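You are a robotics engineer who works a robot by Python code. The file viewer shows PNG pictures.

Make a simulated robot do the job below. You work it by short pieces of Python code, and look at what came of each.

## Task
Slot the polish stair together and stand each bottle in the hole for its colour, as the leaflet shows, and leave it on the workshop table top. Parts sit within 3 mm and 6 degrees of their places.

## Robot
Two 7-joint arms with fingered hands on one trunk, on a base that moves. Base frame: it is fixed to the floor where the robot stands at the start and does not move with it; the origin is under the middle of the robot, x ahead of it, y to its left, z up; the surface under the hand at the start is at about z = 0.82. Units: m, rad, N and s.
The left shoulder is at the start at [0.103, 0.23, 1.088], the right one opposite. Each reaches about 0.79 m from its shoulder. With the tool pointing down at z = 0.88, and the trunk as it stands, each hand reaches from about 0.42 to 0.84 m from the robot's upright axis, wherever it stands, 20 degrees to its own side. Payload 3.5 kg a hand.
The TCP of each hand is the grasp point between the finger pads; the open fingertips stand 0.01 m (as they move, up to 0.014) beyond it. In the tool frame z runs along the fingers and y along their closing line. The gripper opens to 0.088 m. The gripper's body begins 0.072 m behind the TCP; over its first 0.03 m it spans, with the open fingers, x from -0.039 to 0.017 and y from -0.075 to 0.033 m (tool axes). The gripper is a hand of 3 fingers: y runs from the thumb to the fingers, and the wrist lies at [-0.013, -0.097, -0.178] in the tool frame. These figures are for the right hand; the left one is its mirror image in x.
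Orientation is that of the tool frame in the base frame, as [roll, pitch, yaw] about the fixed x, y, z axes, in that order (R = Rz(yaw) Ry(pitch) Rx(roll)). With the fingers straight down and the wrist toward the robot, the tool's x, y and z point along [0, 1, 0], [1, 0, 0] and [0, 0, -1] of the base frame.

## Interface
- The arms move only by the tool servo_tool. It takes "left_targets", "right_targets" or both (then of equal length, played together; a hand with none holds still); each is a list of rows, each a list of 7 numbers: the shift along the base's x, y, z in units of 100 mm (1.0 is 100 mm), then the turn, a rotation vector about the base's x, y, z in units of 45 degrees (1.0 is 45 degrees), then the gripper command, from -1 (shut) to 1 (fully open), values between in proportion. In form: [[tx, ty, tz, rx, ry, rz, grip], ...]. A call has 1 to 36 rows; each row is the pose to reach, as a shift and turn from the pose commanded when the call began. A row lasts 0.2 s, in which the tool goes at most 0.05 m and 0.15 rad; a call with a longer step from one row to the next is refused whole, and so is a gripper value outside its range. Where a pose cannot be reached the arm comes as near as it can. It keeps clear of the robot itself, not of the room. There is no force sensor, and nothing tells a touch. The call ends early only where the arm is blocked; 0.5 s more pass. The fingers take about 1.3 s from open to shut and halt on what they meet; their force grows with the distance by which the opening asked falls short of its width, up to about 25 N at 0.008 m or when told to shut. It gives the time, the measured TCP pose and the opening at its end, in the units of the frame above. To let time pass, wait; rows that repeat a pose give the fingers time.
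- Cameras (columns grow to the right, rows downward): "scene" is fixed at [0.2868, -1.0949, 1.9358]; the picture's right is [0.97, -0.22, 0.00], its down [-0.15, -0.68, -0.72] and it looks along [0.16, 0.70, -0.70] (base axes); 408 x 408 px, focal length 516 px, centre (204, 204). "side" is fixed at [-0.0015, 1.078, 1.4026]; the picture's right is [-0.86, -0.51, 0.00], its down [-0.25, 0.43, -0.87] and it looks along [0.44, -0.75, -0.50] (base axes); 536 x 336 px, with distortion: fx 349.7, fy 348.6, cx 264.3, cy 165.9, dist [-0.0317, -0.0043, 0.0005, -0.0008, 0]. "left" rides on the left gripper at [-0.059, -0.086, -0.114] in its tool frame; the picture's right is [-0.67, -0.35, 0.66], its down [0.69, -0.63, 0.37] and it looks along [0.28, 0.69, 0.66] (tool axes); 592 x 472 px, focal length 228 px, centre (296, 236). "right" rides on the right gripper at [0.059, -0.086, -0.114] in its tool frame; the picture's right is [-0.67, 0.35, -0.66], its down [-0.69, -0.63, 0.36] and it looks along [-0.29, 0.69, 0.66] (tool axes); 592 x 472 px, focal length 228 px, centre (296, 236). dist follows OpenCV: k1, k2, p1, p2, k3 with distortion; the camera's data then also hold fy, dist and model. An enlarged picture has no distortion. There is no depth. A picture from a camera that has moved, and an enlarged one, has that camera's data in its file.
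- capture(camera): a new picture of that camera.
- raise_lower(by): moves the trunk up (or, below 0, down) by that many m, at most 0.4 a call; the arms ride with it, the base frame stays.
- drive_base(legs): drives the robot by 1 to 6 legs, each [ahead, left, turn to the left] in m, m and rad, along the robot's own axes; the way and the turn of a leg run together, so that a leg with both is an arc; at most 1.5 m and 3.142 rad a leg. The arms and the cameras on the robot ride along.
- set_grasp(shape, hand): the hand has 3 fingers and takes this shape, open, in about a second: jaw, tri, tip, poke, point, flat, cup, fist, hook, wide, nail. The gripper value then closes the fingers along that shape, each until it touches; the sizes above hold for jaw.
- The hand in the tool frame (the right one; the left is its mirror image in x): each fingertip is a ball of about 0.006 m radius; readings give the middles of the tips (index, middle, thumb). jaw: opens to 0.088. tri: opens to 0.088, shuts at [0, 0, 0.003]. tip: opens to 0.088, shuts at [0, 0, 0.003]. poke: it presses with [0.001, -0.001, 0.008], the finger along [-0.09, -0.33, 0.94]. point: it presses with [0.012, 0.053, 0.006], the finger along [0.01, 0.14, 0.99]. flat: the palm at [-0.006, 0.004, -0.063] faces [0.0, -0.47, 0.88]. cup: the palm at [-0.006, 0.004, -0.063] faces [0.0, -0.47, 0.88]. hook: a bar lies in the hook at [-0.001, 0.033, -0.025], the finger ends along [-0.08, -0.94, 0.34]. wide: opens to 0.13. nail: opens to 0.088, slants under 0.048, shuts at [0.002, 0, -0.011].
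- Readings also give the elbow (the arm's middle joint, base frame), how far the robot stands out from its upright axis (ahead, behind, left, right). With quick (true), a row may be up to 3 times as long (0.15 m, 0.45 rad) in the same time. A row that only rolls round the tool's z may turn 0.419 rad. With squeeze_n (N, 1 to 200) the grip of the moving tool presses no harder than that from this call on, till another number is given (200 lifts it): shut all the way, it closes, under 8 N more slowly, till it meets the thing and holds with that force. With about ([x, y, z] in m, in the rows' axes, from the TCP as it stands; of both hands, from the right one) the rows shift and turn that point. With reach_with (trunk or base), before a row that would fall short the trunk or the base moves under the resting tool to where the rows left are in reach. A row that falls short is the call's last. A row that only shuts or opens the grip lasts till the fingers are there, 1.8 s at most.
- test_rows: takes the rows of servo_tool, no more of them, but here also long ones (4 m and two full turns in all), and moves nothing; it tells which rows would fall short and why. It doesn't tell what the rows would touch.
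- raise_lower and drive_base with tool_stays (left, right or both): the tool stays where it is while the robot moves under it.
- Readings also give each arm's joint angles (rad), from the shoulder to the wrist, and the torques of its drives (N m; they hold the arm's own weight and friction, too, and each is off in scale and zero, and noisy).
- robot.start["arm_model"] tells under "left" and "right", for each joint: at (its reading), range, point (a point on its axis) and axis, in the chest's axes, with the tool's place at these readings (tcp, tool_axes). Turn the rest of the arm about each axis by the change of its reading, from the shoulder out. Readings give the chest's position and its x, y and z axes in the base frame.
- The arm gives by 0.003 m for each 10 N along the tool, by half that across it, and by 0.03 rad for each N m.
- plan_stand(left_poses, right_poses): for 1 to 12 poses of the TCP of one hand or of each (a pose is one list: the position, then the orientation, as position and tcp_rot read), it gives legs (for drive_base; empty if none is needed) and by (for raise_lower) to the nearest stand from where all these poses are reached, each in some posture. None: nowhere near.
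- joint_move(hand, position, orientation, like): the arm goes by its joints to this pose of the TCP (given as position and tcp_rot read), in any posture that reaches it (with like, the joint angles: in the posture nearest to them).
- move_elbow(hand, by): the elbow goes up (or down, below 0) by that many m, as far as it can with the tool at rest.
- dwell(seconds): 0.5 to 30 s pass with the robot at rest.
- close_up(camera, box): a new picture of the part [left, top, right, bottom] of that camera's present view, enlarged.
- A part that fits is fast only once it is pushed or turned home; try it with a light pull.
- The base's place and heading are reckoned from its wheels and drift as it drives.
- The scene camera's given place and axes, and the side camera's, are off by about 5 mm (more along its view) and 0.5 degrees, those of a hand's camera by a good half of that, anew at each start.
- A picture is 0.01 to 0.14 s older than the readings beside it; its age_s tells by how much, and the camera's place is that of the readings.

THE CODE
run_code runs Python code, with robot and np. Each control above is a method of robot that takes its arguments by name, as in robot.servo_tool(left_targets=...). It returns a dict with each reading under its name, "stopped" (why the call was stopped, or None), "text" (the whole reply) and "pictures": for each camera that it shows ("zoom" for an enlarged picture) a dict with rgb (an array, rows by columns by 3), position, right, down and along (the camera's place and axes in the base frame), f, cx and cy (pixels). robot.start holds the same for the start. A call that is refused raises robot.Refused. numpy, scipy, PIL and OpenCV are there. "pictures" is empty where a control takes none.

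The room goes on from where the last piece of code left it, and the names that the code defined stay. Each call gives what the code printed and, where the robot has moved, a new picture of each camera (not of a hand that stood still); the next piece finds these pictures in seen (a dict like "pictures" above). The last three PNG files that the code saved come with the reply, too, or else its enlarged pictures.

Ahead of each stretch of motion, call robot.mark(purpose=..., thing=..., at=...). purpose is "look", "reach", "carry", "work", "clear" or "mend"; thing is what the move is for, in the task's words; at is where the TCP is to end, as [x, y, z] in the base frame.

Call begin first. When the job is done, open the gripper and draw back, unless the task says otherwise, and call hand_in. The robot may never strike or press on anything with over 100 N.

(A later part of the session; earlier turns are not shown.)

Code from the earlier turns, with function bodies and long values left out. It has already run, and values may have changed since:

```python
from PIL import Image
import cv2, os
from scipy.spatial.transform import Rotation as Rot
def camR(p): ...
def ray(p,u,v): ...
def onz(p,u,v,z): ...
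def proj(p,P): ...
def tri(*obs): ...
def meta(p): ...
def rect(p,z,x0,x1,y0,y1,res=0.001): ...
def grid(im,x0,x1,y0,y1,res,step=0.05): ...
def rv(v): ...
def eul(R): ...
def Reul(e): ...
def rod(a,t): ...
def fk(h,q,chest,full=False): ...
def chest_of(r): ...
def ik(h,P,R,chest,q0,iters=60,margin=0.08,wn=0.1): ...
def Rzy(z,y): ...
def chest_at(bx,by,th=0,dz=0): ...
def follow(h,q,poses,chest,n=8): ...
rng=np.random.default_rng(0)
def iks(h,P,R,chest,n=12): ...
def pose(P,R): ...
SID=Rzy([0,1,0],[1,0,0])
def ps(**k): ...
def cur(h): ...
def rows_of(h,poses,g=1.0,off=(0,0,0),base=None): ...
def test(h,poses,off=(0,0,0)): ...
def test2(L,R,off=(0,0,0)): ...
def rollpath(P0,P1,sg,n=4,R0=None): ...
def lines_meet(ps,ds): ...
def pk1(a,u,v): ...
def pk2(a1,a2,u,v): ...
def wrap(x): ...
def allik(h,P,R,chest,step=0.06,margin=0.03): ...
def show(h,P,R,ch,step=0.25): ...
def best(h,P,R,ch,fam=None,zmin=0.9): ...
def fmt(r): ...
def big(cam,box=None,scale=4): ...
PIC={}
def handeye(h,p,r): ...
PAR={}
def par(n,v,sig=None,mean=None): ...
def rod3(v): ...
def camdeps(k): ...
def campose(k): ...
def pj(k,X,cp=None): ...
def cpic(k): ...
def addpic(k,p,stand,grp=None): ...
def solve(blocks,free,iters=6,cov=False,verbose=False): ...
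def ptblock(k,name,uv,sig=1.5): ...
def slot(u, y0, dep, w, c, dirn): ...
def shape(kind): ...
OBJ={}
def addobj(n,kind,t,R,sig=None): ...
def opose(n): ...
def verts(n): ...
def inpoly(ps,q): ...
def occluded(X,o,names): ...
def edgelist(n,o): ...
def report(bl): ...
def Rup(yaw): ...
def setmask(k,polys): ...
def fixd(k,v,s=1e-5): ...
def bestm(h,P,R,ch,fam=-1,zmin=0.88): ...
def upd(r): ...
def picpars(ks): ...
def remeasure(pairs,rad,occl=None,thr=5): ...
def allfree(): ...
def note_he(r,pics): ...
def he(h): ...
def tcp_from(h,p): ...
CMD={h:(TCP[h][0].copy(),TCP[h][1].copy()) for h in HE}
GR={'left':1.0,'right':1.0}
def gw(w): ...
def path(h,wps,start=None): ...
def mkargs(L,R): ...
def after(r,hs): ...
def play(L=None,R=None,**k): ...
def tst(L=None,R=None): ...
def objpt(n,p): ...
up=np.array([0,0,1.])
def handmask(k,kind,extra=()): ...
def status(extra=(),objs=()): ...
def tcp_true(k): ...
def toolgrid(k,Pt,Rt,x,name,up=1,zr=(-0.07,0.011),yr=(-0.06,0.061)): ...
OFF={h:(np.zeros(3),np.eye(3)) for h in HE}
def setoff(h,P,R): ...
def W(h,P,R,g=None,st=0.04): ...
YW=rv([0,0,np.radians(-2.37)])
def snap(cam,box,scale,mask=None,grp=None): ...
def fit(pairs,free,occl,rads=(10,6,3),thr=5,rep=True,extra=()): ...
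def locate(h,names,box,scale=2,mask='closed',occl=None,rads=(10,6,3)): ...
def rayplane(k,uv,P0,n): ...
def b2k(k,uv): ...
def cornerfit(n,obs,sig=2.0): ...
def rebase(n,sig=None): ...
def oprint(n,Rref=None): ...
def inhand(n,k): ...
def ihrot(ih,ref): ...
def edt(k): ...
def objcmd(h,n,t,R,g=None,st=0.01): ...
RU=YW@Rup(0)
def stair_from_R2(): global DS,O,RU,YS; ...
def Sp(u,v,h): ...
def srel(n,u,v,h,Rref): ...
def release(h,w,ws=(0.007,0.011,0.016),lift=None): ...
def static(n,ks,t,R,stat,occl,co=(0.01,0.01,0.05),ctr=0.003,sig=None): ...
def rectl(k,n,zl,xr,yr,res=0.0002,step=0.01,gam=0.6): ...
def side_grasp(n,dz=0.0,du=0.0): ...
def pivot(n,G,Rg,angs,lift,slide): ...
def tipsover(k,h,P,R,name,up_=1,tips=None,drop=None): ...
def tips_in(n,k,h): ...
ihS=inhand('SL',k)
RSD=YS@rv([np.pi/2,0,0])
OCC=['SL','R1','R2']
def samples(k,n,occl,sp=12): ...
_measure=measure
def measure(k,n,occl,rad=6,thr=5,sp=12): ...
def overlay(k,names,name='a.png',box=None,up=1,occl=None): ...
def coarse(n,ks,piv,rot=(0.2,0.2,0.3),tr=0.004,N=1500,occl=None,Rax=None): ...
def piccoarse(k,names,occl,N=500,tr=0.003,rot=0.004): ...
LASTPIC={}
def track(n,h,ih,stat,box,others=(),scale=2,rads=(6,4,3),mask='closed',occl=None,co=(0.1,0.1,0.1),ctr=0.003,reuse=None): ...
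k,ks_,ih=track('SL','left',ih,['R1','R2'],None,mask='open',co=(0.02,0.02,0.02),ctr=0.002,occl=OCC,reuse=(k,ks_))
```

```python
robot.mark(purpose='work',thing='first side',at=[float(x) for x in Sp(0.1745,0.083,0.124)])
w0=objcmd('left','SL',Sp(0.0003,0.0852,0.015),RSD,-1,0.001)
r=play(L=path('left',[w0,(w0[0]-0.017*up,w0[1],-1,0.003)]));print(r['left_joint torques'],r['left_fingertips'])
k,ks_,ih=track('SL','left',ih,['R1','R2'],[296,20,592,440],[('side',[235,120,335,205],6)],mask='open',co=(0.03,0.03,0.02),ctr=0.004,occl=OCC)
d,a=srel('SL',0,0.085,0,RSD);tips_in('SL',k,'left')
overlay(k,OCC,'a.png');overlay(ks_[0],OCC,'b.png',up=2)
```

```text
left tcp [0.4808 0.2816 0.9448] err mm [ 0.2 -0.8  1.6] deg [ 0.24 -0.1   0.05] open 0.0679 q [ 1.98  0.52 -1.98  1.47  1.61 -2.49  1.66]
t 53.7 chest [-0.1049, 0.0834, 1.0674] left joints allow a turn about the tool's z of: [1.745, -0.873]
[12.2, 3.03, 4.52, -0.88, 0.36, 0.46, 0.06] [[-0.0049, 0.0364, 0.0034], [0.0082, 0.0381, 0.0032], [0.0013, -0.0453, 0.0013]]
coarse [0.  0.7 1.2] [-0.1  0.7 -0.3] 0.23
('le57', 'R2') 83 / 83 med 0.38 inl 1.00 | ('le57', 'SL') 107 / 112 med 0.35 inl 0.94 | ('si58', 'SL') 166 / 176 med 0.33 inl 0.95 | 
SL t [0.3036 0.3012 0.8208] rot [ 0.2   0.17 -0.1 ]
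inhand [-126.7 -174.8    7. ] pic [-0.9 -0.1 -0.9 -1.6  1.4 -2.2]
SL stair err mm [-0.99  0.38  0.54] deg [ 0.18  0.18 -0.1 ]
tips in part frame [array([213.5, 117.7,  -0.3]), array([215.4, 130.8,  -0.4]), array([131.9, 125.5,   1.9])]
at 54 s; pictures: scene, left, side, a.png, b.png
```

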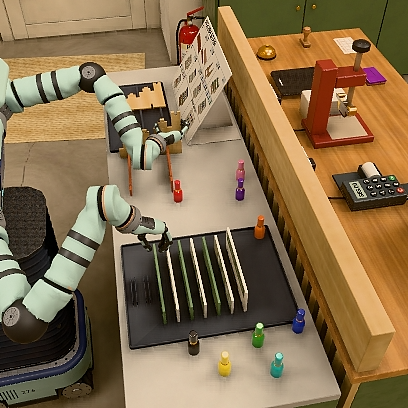

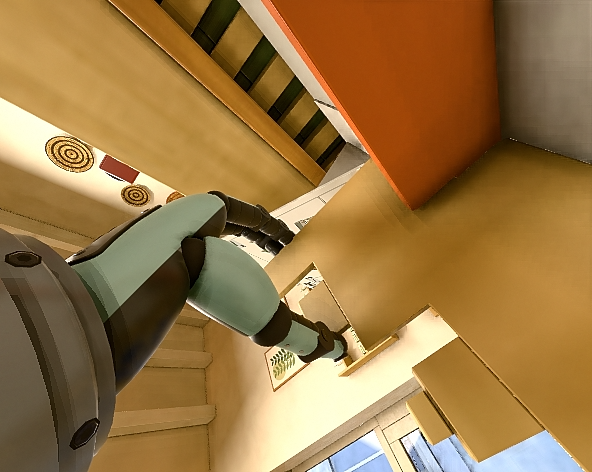

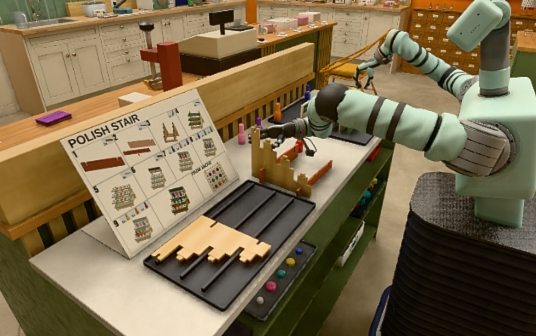

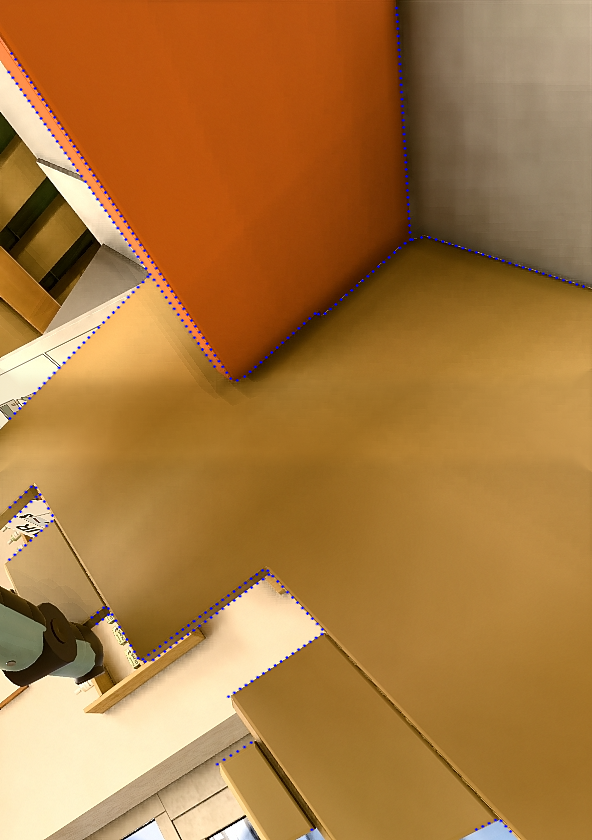

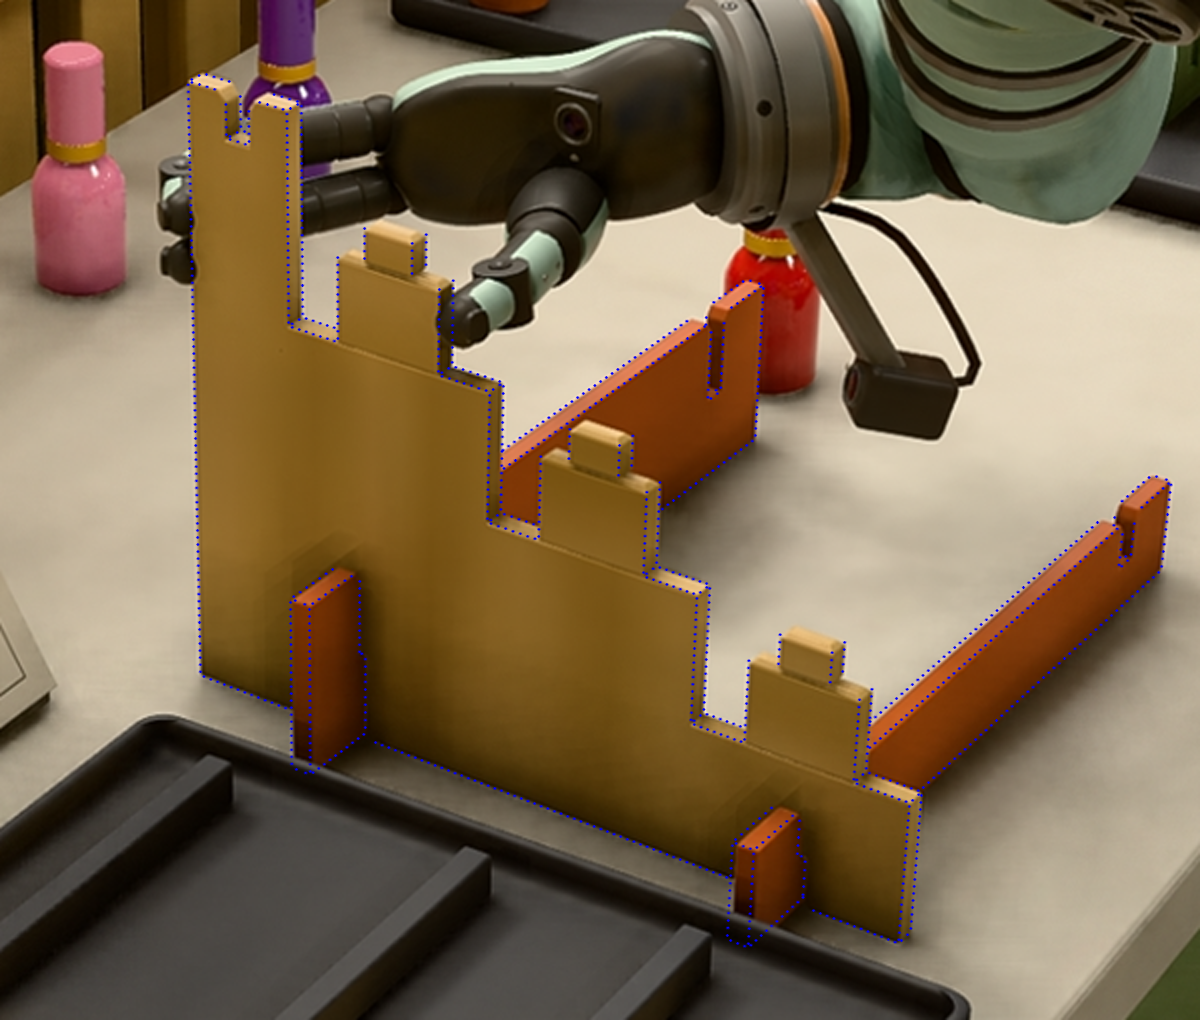

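```python
P0,R0=CMD['left']
r=play(L=[(P0-0.002*up,R0,-1),(P0-0.004*up,R0,-1),(P0-0.004*up,R0,-1)]);print(r['left_joint torques'],r['left_fingertips'])
ks=snap('side',[235,120,335,205],6);bl,C=fit([(ks,'SL')],['o_SL'],OCC,(4,3));srel('SL',0,0.085,0,RSD);overlay(ks,OCC,'a.png',up=2)
r=play(L=[(P0+0.000*up,R0,-1),(P0+0.003*up,R0,-1),(P0+0.006*up,R0,-1)]);print(r['left_joint torques'],r['left_fingertips'])
k,ks_,ih=track('SL','left',ih,['R1','R2'],[296,20,592,440],[('side',[235,120,335,205],6)],mask='open',co=(0.03,0.03,0.02),ctr=0.004,occl=OCC)
d,a=srel('SL',0,0.085,0,RSD);overlay(ks_[0],OCC,'b.png',up=2)
```

```text
left tcp [0.4806 0.2806 0.9426] err mm [ 0.1 -1.8  3.5] deg [ 0.25 -0.2   0.02] open 0.0681 q [ 1.97  0.52 -1.98  1.47  1.6  -2.48  1.65]
t 54.4 chest [-0.1058, 0.0827, 1.0687] left joints allow a turn about the tool's z of: [1.745, -0.873]
[9.95, 3.74, 3.89, -0.27, 0.82, 1.15, 0.2] [[-0.0049, 0.0364, 0.0034], [0.0082, 0.0381, 0.0032], [0.0026, -0.0451, 0.0021]]
('si59', 'SL') 170 / 176 med 0.24 inl 0.97 | 
SL stair err mm [-1.01  0.25  0.45] deg [-0.21  0.12 -0.09]
left tcp [0.4799 0.2816 0.9505] err mm [-0.7 -0.8  1.3] deg [0.04 0.2  0.05] open 0.0681 q [ 1.99  0.53 -1.97  1.49  1.62 -2.5   1.65]
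t 55.4 chest [-0.1045, 0.0834, 1.0683] left joints allow a turn about the tool's z of: [1.745, -0.873]
[15.59, 4.18, 5.0, -2.18, -0.54, -0.6, 0.03] [[-0.0047, 0.0372, 0.0034], [0.0088, 0.0361, 0.0025], [-0.0012, -0.0447, 0.0014]]
coarse [-0.3  0.6 -0.6] [ 0.  -1.7 -0.5] 0.33
('le60', 'R2') 82 / 82 med 0.18 inl 0.99 | ('le60', 'SL') 122 / 127 med 0.40 inl 0.87 | ('si61', 'SL') 168 / 177 med 0.35 inl 0.92 | 
SL t [0.3048 0.3019 0.8213] rot [ 0.2  -1.19 -0.13]
inhand [-132.8 -171.2    8. ] pic [-1.2  0.5 -1.2 -0.9  6.  -1.9]
SL stair err mm [0.15 1.16 1.02] deg [ 0.3  -1.17 -0.13]
at 55 s; pictures: scene, left, side, a.png, b.png
```

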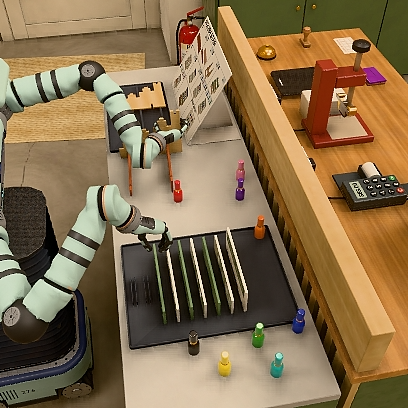

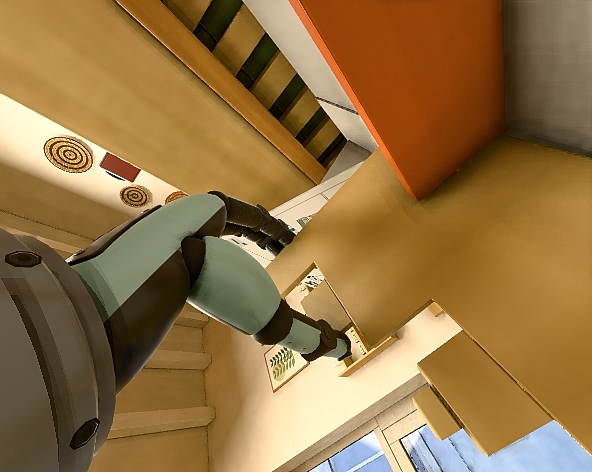

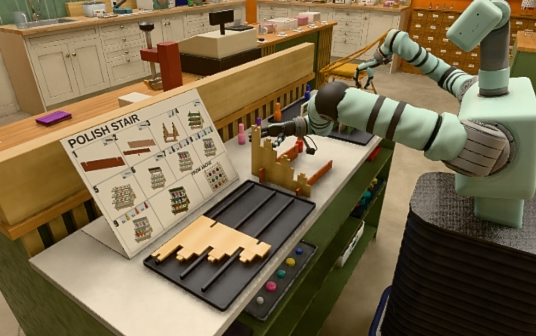

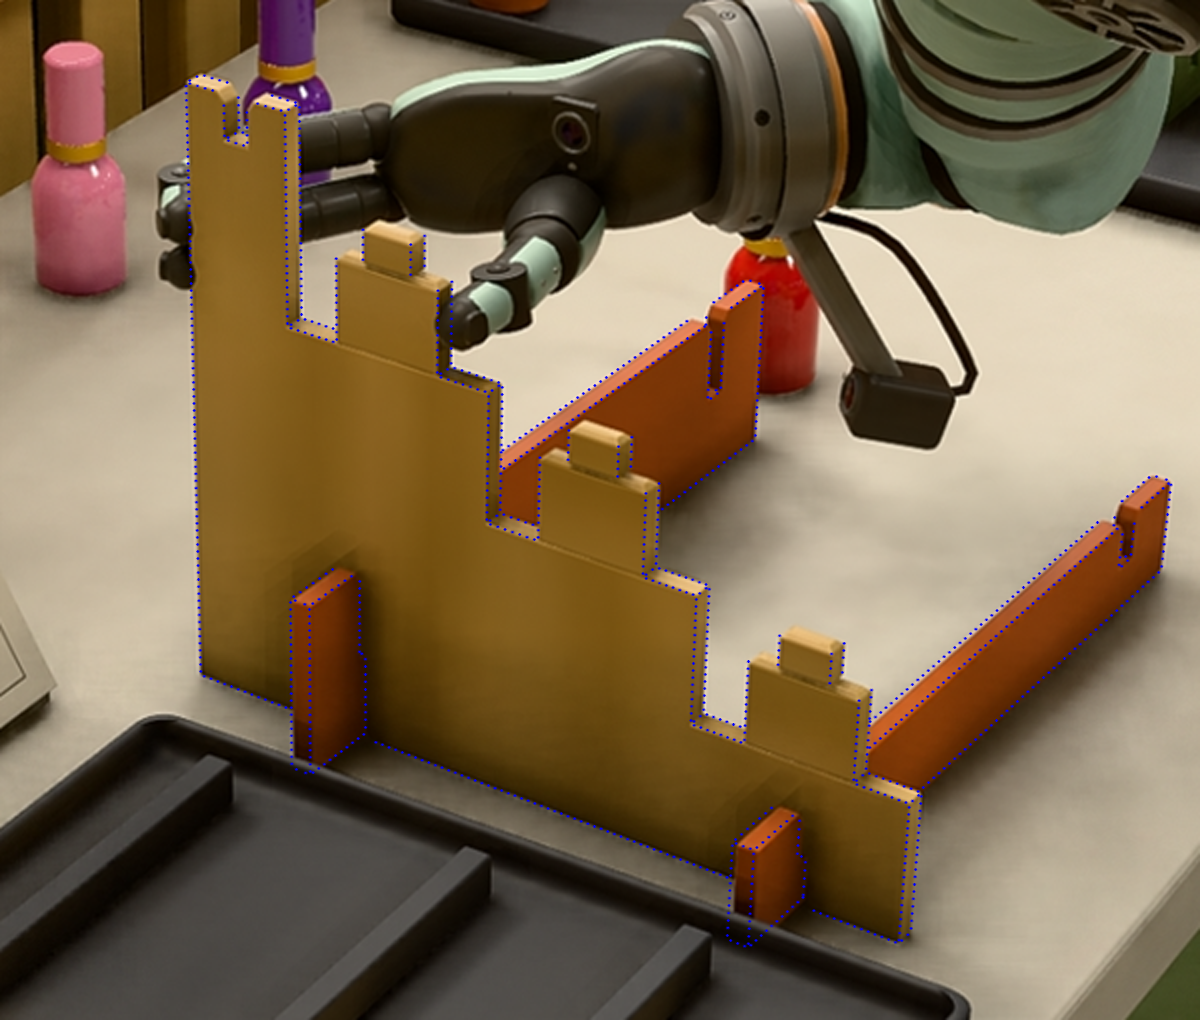

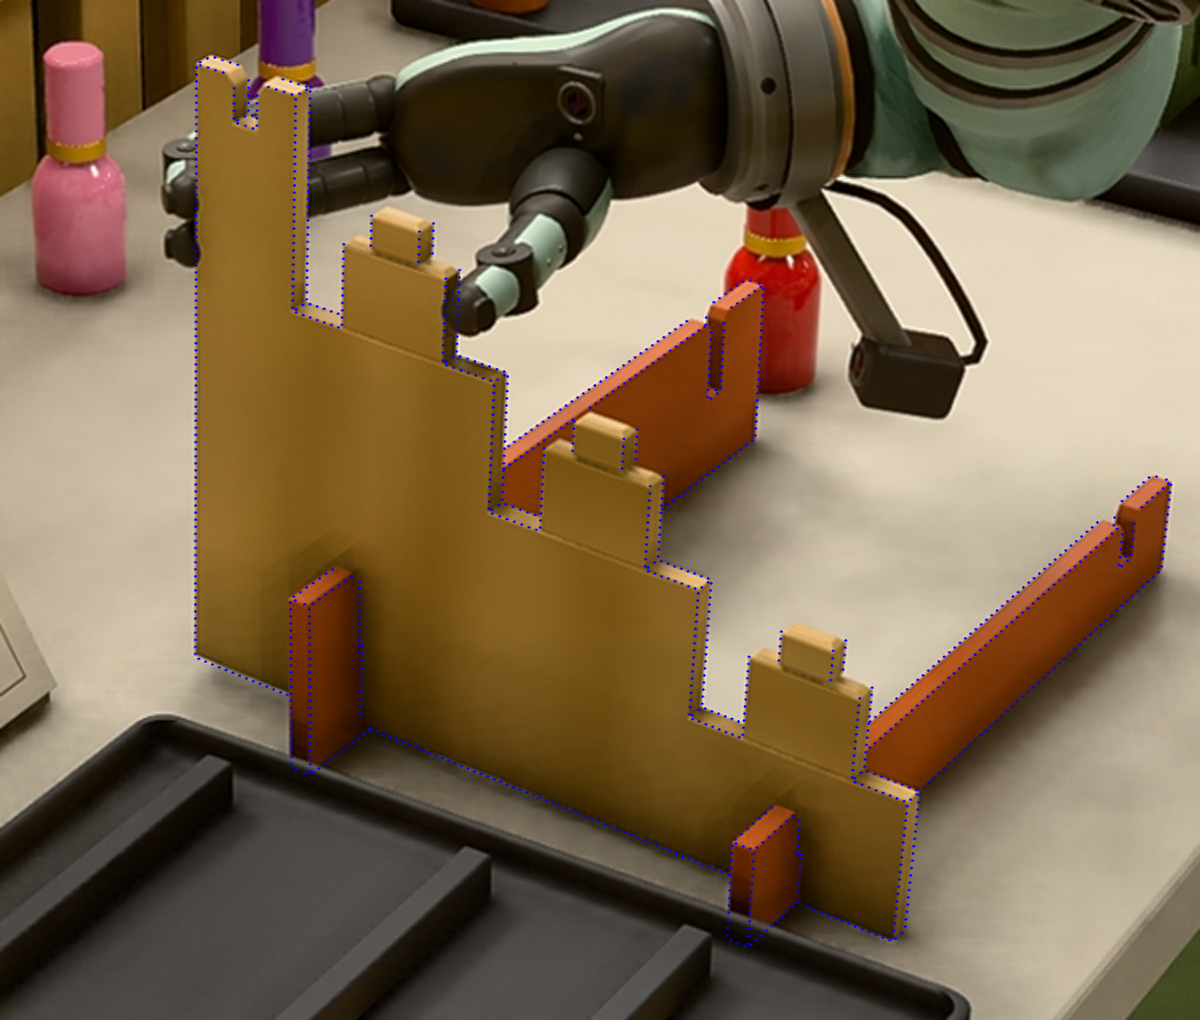

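```python
def hand_spheres(h,P,R,w):
    y=max(w,0.0)/2+0.006;k=min(1,w/0.08);S=[]
    for x0,x1 in((0.005,0.008),(-0.009,-0.016)):
        pts=[(x0,y,0.003,0.007),((x0+x1)/2,y+0.010-0.006*k,-0.008-0.002*k,0.007),(x1,y+0.021-0.018*k,-0.028-0.003*k,0.0078),(x1,0.024,-0.072,0.009)]
        for a,b in zip(pts[:-1],pts[1:]):
            for s in np.linspace(0,1,4): S.append(np.array(a)*(1-s)+np.array(b)*s)
    pts=[(0,-y,0.003,0.0075),(0,-y-0.007+0.008*k,-0.012,0.0078),(0,-0.031-0.008*k,-0.042,0.010),(-0.002,-0.034,-0.07,0.015),(-0.005,-0.035,-0.09,0.014)]
    for a,b in zip(pts[:-1],pts[1:]):
        for s in np.linspace(0,1,3): S.append(np.array(a)*(1-s)+np.array(b)*s)
    for x in(-0.018,0.0):
        for s in np.linspace(0,1,4): S.append(np.array([x,0.012,-0.082,0.016])*(1-s)+np.array([x,-0.04,-0.11,0.02])*s)
    Wp=np.array([-0.0127,-0.097,-0.178]);ax=np.array([0,0.602,0.799]);e1=np.array([1.,0,0]);e2=np.cross(ax,e1)
    for d in(0.055,0.075):
        for a in np.arange(8)*np.pi/4: S.append(np.r_[Wp+ax*d+0.031*(e1*np.cos(a)+e2*np.sin(a)),0.015])
    S.append(np.r_[Wp,0.062]);S.append(np.r_[np.array([0.059,-0.086,-0.114])-0.013*np.array([-0.29,0.69,0.66]),0.022]);S.append([0.04,-0.078,-0.125,0.012])
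    S=np.array(S)
    if h=='left': S[:,0]*=-1
    return S[:,:3]@R.T+P,S[:,3]
def pdist(n,X):
    ps,_=shape(OBJ[n]['kind']);t,R=opose(n);Xl=(X-t)@R;q=Xl[:,:2];d=np.full(len(X),9.)
    for p in ps:
        a=p;b=np.roll(p,-1,0);ab=b-a;s=np.clip(((q[:,None]-a)*ab).sum(2)/((ab*ab).sum(1)+1e-15),0,1);d=np.minimum(d,np.linalg.norm(q[:,None]-a-s[...,None]*ab,axis=2).min(1))
    d[inpoly(ps,q)]=0;return np.hypot(d,np.maximum(np.abs(Xl[:,2])-0.003,0))
BOT={n:PAR['p_'+n][:2].copy() for n in('red','purple','pink','orange','blue','green','black','teal')};BOT={n:np.r_[v,0.8203+(0.0047 if n=='orange' else 0)] for n,v in BOT.items()}
def bdist(b,X):
    r=np.linalg.norm(X[:,:2]-b[:2],axis=1);z=X[:,2]-b[2]
    return np.minimum(np.hypot(np.maximum(r-0.0145,0),np.maximum(np.maximum(z-0.046,-z),0)),np.hypot(np.maximum(r-0.009,0),np.maximum(np.maximum(z-0.077,-z),0)))
def env_d(X):
    Xt=(X-np.array([0.267,0.2,0]))@YW
    d={'table':np.hypot(np.maximum(-Xt[:,0],0),np.maximum(X[:,2]-0.8203,0))}
    Xl=(X-np.array([0.539,0.318,0.822]))@YW;nl=np.array([-np.cos(0.55),0,np.sin(0.55)]);al=np.array([np.sin(0.55),0,np.cos(0.55)])
    d['leaflet']=np.sqrt(np.maximum(Xl@nl,0)**2+np.maximum(-Xl[:,1],0)**2+np.maximum(Xl@al-0.33,0)**2)
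    d['wall']=np.hypot(np.maximum(0.475-Xt[:,0],0),np.maximum(X[:,2]-1.06,0))
    return d
def clear(h,rows,names,held=None,skipb=(),verbose=True,sub=2):
    res={}
    seq=[(CMD[h][0],CMD[h][1],GR[h])]+list(rows) if sub>0 else [rows[0]]+list(rows)
    for i in range(1,len(seq)):
      for s in np.arange(1,max(sub,1)+1)/max(sub,1):
        P=seq[i-1][0]*(1-s)+seq[i][0]*s-OFF[h][0];R=rv(Rot.from_matrix(seq[i][1]@seq[i-1][1].T).as_rotvec()*s)@seq[i-1][1]@OFF[h][1].T
        w=(seq[i][2]+1)*0.044 if held is None else held[2];X,rr=hand_spheres(h,P,R,w);nh=len(X)
        if held is not None and held[0] is not None:
            ps,_=shape(held[0]);p=ps[0];q=np.vstack([a+(b-a)*np.linspace(0,1,max(2,int(np.linalg.norm(b-a)/0.01)))[:,None] for a,b in zip(p,np.roll(p,-1,0))])
            X=np.vstack([X,(np.c_[q,np.zeros(len(q))]@held[1][1].T+held[1][0])@R.T+P]);rr=np.r_[rr,np.full(len(q),0.003)]
        D={n:pdist(n,X) for n in names};D.update({n:bdist(b,X) for n,b in BOT.items() if n not in skipb});D.update(env_d(X))
        for n,d in D.items():
            d=d-rr
            for nm,dd,o in(('hand',d[:nh],0),('load',d[nh:],nh)):
                if len(dd) and ((n,nm) not in res or dd.min()<res[(n,nm)][0]): res[(n,nm)]=(dd.min(),i,int(dd.argmin()))
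    out=sorted([(round(v[0]*1000,1),k[0],k[1],'row%d'%v[1],'s%d'%v[2]) for k,v in res.items()])
    if verbose: print('clear',[o for o in out if o[0]<30][:8])
    return out
robot.mark(purpose='work',thing='first side',at=[float(x) for x in P0])
r=play(L=[(P0+0.002*up,R0,-1),(P0-0.001*up,R0,-1),(P0-0.002*up,R0,-1)])
robot.mark(purpose='clear',thing='first side',at=[float(x) for x in P0-0.03*YS[:,1]])
P1=P0-0.001*up;vv=YS[:,1]
r=play(L=[(P1,R0,gw(0.078)),(P1,R0,gw(0.086)),(P1-0.008*vv,R0,gw(0.086)),(P1-0.022*vv+0.004*up,R0,gw(0.086))])
ks=snap('side',[235,120,335,205],6);kc=snap('scene',[105,115,185,200],6)
OBJ['SL']['t0']=Sp(0,0.085,0);OBJ['SL']['R0']=RSD;par('o_SL',np.zeros(6),[0.02]*3+[0.3]*3)
for n in('R1','R2'): rebase(n,[0.005,0.005,0.0003,0.001,0.02,0.05])
bl,C=fit([(kk,n) for kk in(ks,kc) for n in OCC],['o_'+n for n in OCC],OCC,(5,4,3))
srel('SL',0,0.085,0,RSD);srel('R1',0.03,0,0,RU);srel('R2',0.16,0,0,RU);overlay(ks,OCC,'b.png',up=2)
```

```text
left tcp [0.4791 0.2828 0.9435] err mm [-1.4  0.4  2.4] deg [0.19 0.16 0.07] open 0.0684 q [ 1.98  0.53 -1.98  1.48  1.61 -2.49  1.66]
t 56.2 chest [-0.105, 0.0831, 1.0685] left joints allow a turn about the tool's z of: [1.745, -0.873]
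left tcp [0.4795 0.2599 0.9476] err mm [ 1.  -0.6  1.4] deg [0.09 0.23 0.16] open 0.084 q [ 1.99  0.47 -1.96  1.43  1.66 -2.51  1.66]
t 58.3 chest [-0.1046, 0.083, 1.0684] left joints allow a turn about the tool's z of: [1.571, -0.873]
('si62', 'SL') 168 / 177 med 0.22 inl 0.98 | ('si62', 'R1') 63 / 68 med 0.33 inl 1.00 | ('si62', 'R2') 60 / 66 med 0.26 inl 0.95 | ('sc63', 'SL') 87 / 128 med 0.26 inl 0.91 | ('sc63', 'R1') 64 / 71 med 0.18 inl 0.84 | ('sc63', 'R2') 74 / 79 med 0.27 inl 0.89 | 
SL stair err mm [-1.65 -0.17  0.2 ] deg [-0.16  0.05  0.14]
R1 stair err mm [-0.85  0.08  0.15] deg [-0.01  0.04  0.59]
R2 stair err mm [-0.72  0.18 -0.02] deg [-0.   -0.11  0.49]
at 58 s; pictures: scene, left, side, b.png
```

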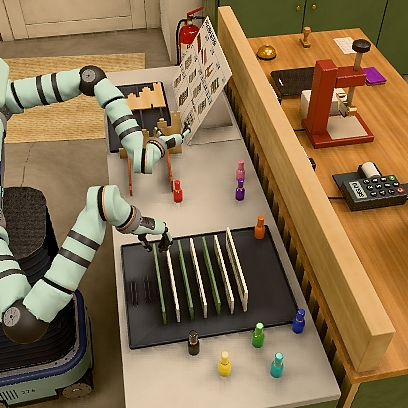

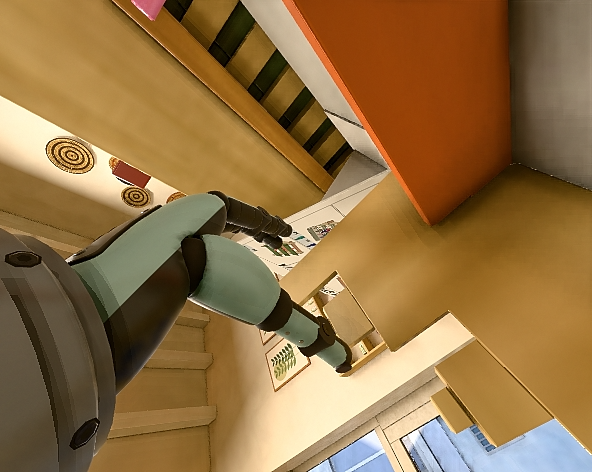

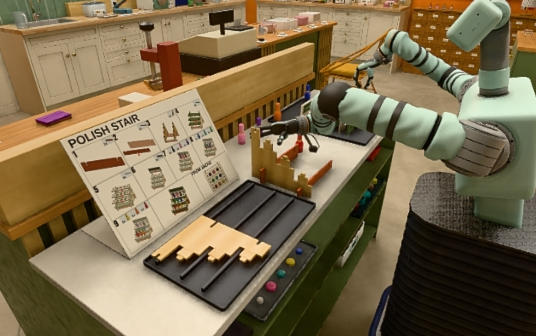

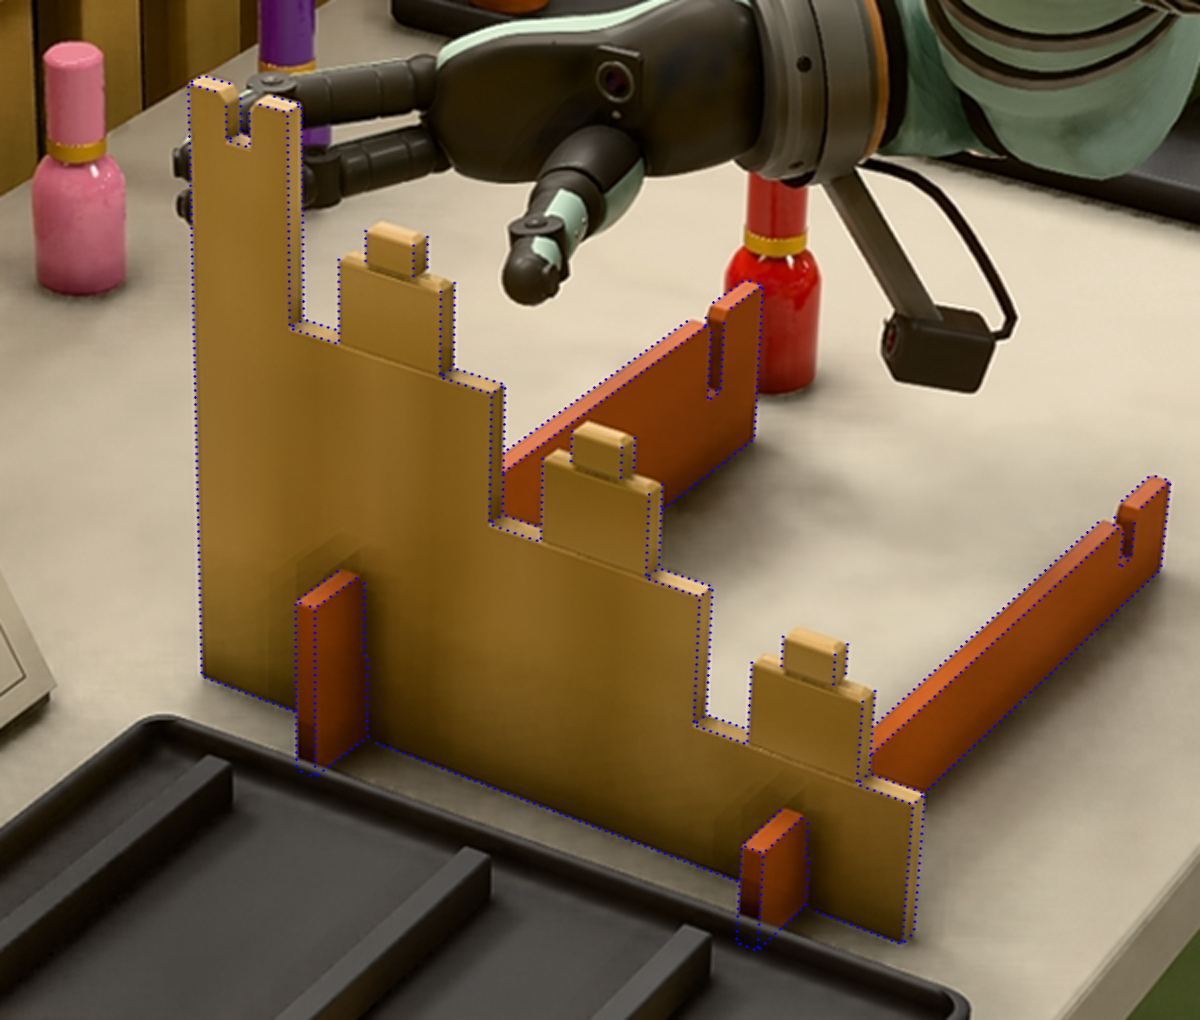

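```python
for n in OCC: rebase(n,[0.005,0.005,0.0003,0.02,0.02,0.05])
GB,RB=side_grasp('B',-0.001,0.0005);print(GB)
OFF['left']=(np.array([0.001,0.001,-0.002]),rv(np.radians([-0.15,0,0.1])))
P0,R0=CMD['left'];g=gw(0.080)
def Rx(a,R): return rv(YS[:,0]*np.radians(a))@R
Lp=path('left',[(P0+[-0.003,-0.005,0.04],Rx(-8,R0),g,0.025),(P0+[-0.015,0.0,0.10],Rx(-30,R0),g,0.035),(np.array([0.45,0.36,1.075]),Rx(-60,R0),g,0.04),(np.array([0.455,0.56,1.02]),RB,g,0.045),W('left',GB+0.07*up+[0,-0.01,0],RB,g,0.035),W('left',GB+0.022*up,RB,g,0.018)])
print(len(Lp),tst(Lp));clear('left',Lp,OCC)
pv=pivot('B',GB,RB,np.radians([0,20,40,60,75,90]),lambda a:max(0,a-0.75)*0.17,lambda a:0.004*a)
SS=YS@SID
LL=[(p,R,0.7) for p,R in pv]+[(Sp(0.165,0.20,0.1245+0.185),SS,0.7),(Sp(0.1725,0.0,0.1245+0.185),SS,0.7),(Sp(0.1725,-0.087,0.1245+0.14),SS,0.7),(Sp(0.1725,-0.087,0.1245),SS,0.7),(Sp(0.1725,-0.11,0.1245),SS,0.7)]
print(tst([Lp[7],Lp[14],Lp[-1]]+LL))
clear('left',LL,OCC,held=('side',ihS,0.07),sub=6);
```

```text
[0.4701 0.6685 0.8424]
22 every row is in reach
clear [(np.float64(15.0), 'SL', 'hand', 'row1', 's24')]
every row is in reach
clear [(np.float64(-8.2), 'SL', 'hand', 'row1', 's9'), (np.float64(-3.0), 'R1', 'load', 'row1', 's7'), (np.float64(-3.0), 'R2', 'load', 'row1', 's28'), (np.float64(-3.0), 'table', 'load', 'row1', 's0'), (np.float64(7.9), 'SL', 'load', 'row1', 's5'), (np.float64(13.7), 'table', 'hand', 'row1', 's24'), (np.float64(17.8), 'leaflet', 'load', 'row1', 's36'), (np.float64(21.3), 'red', 'load', 'row11', 's34')]
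at 58 s; pictures: scene, side
```

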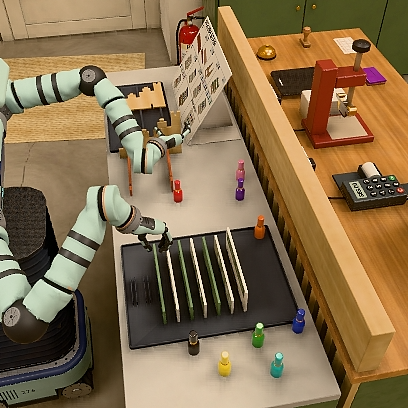

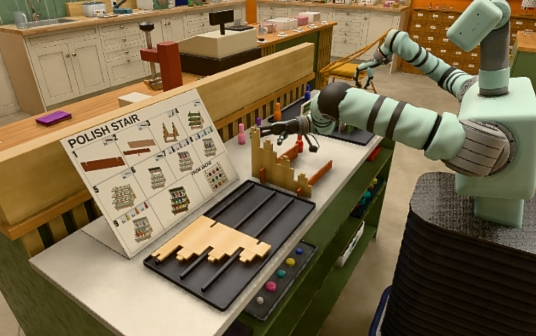

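```python
robot.mark(purpose='reach',thing='second side',at=[float(x) for x in GB])
r=play(L=Lp);print(r['left_fingertips'])
def locate(h,names,box,scale=2,mask='closed',occl=None,rads=(6,4,3)):
    k=snap(h,box,scale,mask);piccoarse(k,names,occl or names);bl,C=fit([(k,n) for n in names],['pic_'+k],occl or names,rads)
    P,R=tcp_true(k);print(k,'true tcp',P,'pic',(PAR['pic_'+k]*1000).round(1));setoff(h,P,R);LASTPIC[h]=k
    return k,P,R,bl
k,P,R,bl=locate('left',['B'],[250,100,592,472],2,'open');print((P-GB)*1000)
overlay(k,['B'],'a.png')
```

```text
left tcp [0.4719 0.6678 0.8634] err mm [ 0.8 -1.8  1. ] deg [-0.02  0.24  0.14] open 0.081 q [ 1.3   1.43 -1.18  0.86  2.26 -0.98 -0.17]
t 63.8 chest [-0.1041, 0.085, 1.0657] left joints allow a turn about the tool's z of: [0.349, -1.745]
[[-0.005, 0.0431, 0.0043], [0.0096, 0.0456, 0.0044], [0.0003, -0.0465, 0.0017]]
('le64', 'B') 176 / 176 med 0.20 inl 1.00 | 
le64 true tcp [0.4729 0.6682 0.8642] pic [ 0.9  0.7  0.7 -1.1 -1.1 -1. ]
off left [-1.8  1.3 -1.8] [-0.17  0.09  0.09]
[ 2.8454 -0.3036 21.783 ]
at 64 s; pictures: scene, left, side, a.png
```

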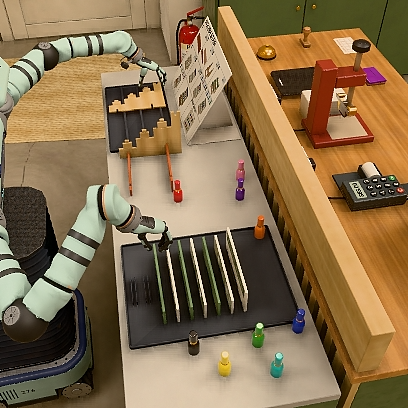

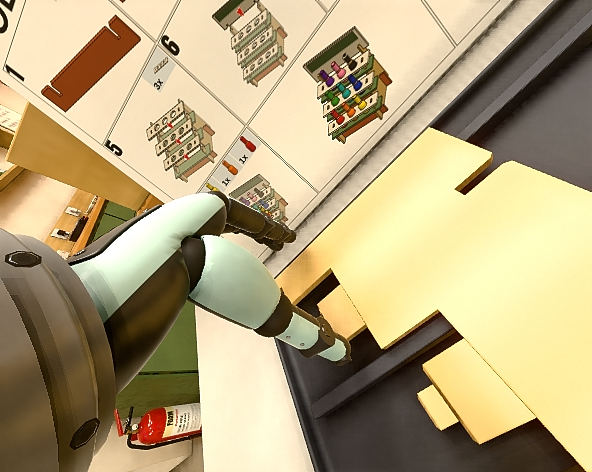

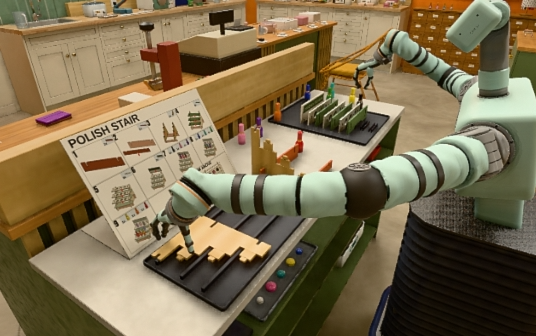

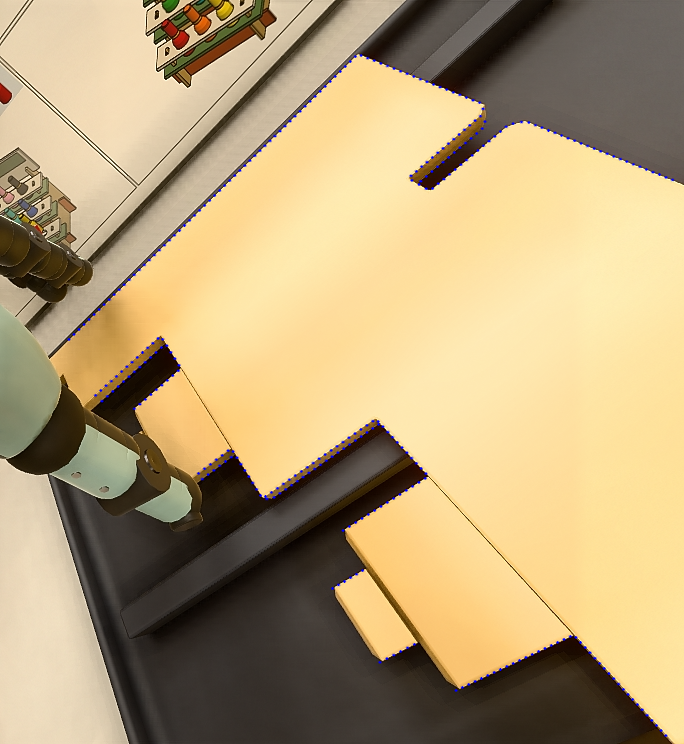

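```python
GB,RB=side_grasp('B',-0.001,0.0013)
r=play(L=path('left',[W('left',GB+0.011*up,RB,gw(0.0835),0.004)]))
k,P,R,bl=locate('left',['B'],[250,110,546,346],2,'open');e=(P-GB)*1000;print(e);tips_in('B',k,'left')
if abs(e[0])<1.6 and abs(e[1])<2:
    r=play(L=path('left',[W('left',GB,RB,None,0.004)]))
    k,P,R,bl=locate('left',['B'],[250,110,546,346],2,'open');print((P-GB)*1000);tips_in('B',k,'left')
    ks=snap('side',[140,210,229,266],6);tipsover(ks,'left',P,R,'b.png',2.5)
```

```text
left tcp [0.4694 0.6673 0.8527] err mm [ 0.4 -2.5  1.1] deg [-0.05  0.22  0.15] open 0.0844 q [ 1.26  1.43 -1.18  0.88  2.26 -0.95 -0.18]
t 64.9 chest [-0.1043, 0.085, 1.0657] left joints allow a turn about the tool's z of: [0.349, -1.745]
('le65', 'B') 133 / 133 med 0.20 inl 1.00 | 
le65 true tcp [0.4691 0.668  0.8528] pic [-0.4  0.8  0.1 -0.2  0.1 -0.1]
off left [-0.   1.8 -1.2] [-0.22  0.07  0.15]
[-1.8064 -0.4887 10.3716]
tips in part frame [array([215.7, 119.7,   8. ]), array([219.6, 132.3,   8.7]), array([124. , 123.3,  10.7])]
at 65 s; pictures: scene, left, side, 385_zoom.png
```

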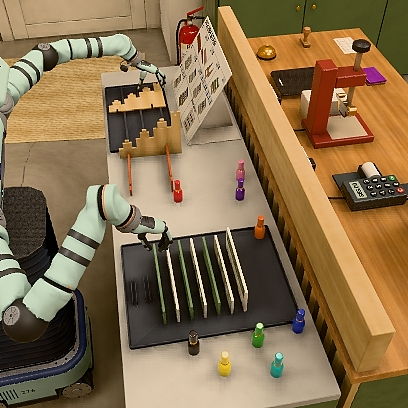

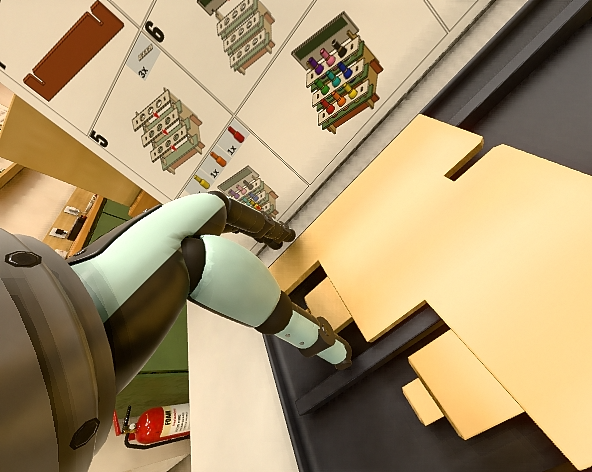

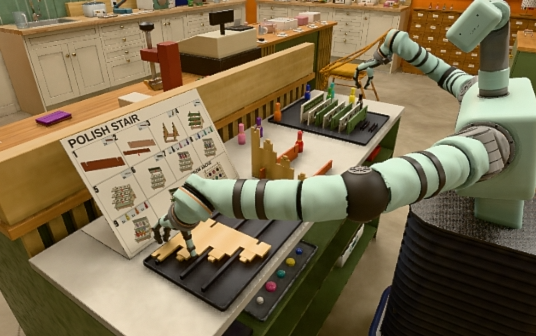

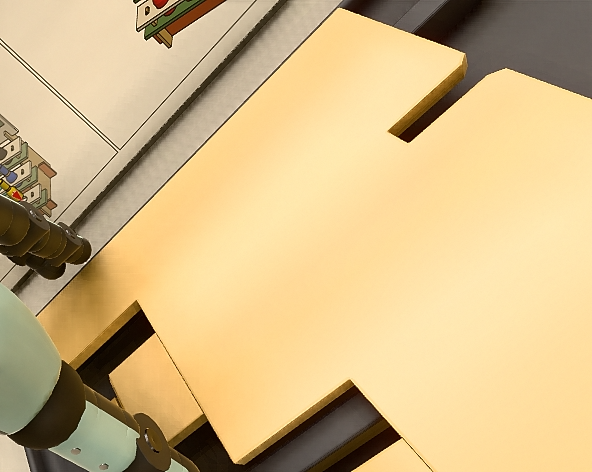

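```python
GB,RB=side_grasp('B',-0.001,0.0024)
r=play(L=path('left',[W('left',GB+0.008*up,RB,None,0.004),W('left',GB,RB,None,0.004)]))
k,P,R,bl=locate('left',['B'],[250,110,546,346],2,'open');print((P-GB)*1000);tips_in('B',k,'left')
ks=snap('side',[140,210,229,266],6);tipsover(ks,'left',P,R,'b.png',2.5)
```

```text
left tcp [0.4722 0.6694 0.8417] err mm [ 0.2 -0.8  0.4] deg [-0.12  0.17  0.31] open 0.0842 q [ 1.25  1.4  -1.17  0.84  2.26 -0.94 -0.21]
t 65.9 chest [-0.1046, 0.0847, 1.0658] left joints allow a turn about the tool's z of: [0.175, -1.745]
('le66', 'B') 116 / 116 med 0.29 inl 1.00 | 
le66 true tcp [0.4728 0.6686 0.843 ] pic [ 0.3 -0.6  1.3 -0.1 -1.1 -2.1]
off left [-0.8  1.6 -1.8] [-0.1   0.13  0.19]
[0.7726 0.1729 0.6421]
tips in part frame [array([222.1, 120.2,   0.1]), array([223.3, 133. ,  -0.9]), array([127.7, 124.1,   0.9])]
at 66 s; pictures: scene, left, side, b.png
```

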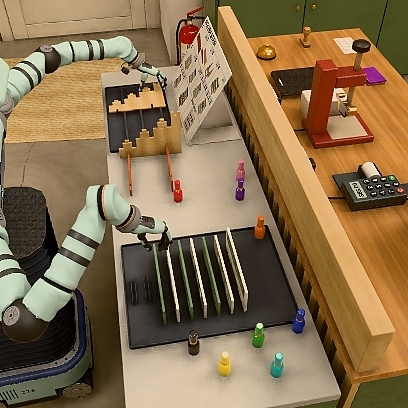

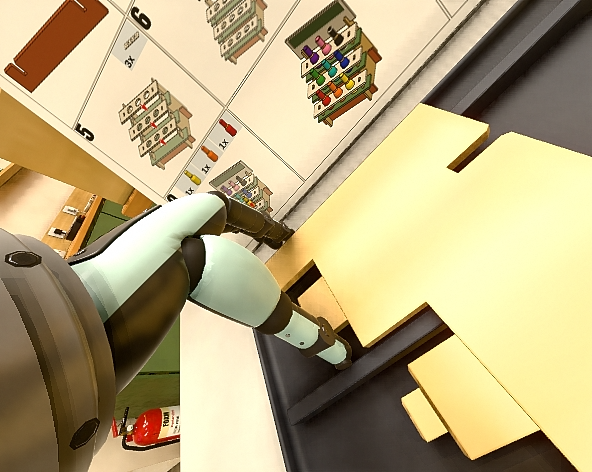

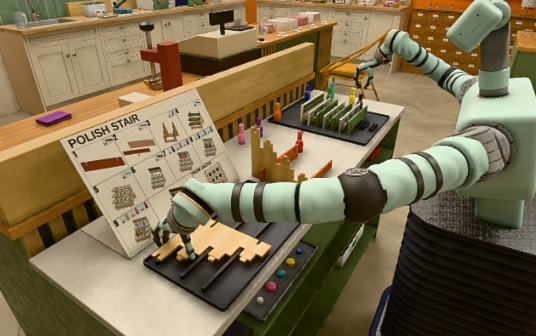

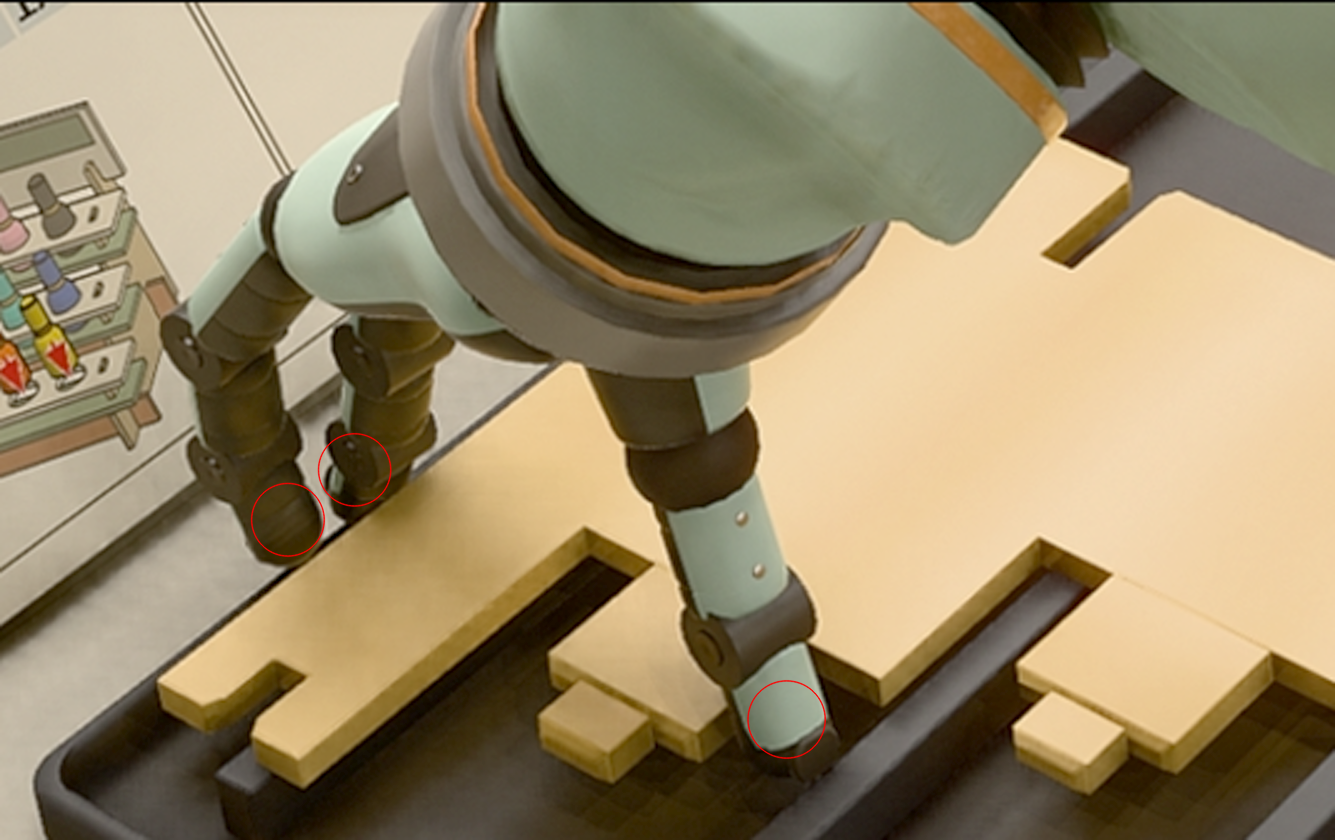

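```python
w=CMD['left']
r=play(L=[(w[0]-0.001*YW[:,0],w[1],-1),(w[0]-0.001*YW[:,0],w[1],-1)],squeeze_n=14);print(r['left_fingertips'])
addobj('SR','side',*opose('B'));OBJ['SR']['Rref']=opose('B')[1]
k=snap('left',[250,60,592,472],2,'open');ks=snap('side',[140,205,280,290],6);kc=snap('scene',[102,75,172,130],6)
PAR['pic_'+k]=PAR['pic_'+LASTPIC['left']]*0.7;P,R=tcp_true(k)
coarse('SR',[k,ks,kc],P,(0.02,0.02,0.04),0.006,1200,['SR','SL'])
bl,C=fit([(k,'SR'),(ks,'SR'),(kc,'SR')],['o_SR','pic_'+k],['SR','SL'],(6,4,3));oprint('SR');print((opose('SR')[0]-opose('B')[0])*1000,PAR['pic_'+k]*1000)
tips_in('SR',k,'left');overlay(ks,['SR'],'b.png',up=1.6)
```

```text
left tcp [0.4732 0.6685 0.8412] err mm [ 2.2 -1.7 -0.1] deg [-0.16  0.12  0.11] open 0.0729 q [ 1.24  1.41 -1.17  0.85  2.27 -0.93 -0.21]
t 66.8 chest [-0.1045, 0.0845, 1.0657] left joints allow a turn about the tool's z of: [0.175, -1.745]
[[-0.0051, 0.0412, 0.0031], [0.0089, 0.0464, 0.0032], [0.0006, -0.043, 0.0027]]
coarse [-0.7  0.3  0.1] [-0.1  0.   0.1] 0.27
('le68', 'SR') 145 / 172 med 0.55 inl 0.57 | ('si69', 'SR') 223 / 244 med 0.21 inl 0.98 | ('sc70', 'SR') 121 / 121 med 0.33 inl 0.98 | 
SR t [0.2918 0.5509 0.8404] rot [ 0.23 -0.02  0.33]
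[-0.2375 -0.5537 -0.2017] [ 0.4388  0.1552 -0.0357 -1.9679 -0.3499 -4.4095]
tips in part frame [array([218.9, 118.2,  -2.6]), array([224.3, 132.1,  -2.8]), array([134.8, 124.8,  -2.5])]
at 67 s; pictures: scene, left, side, b.png
```

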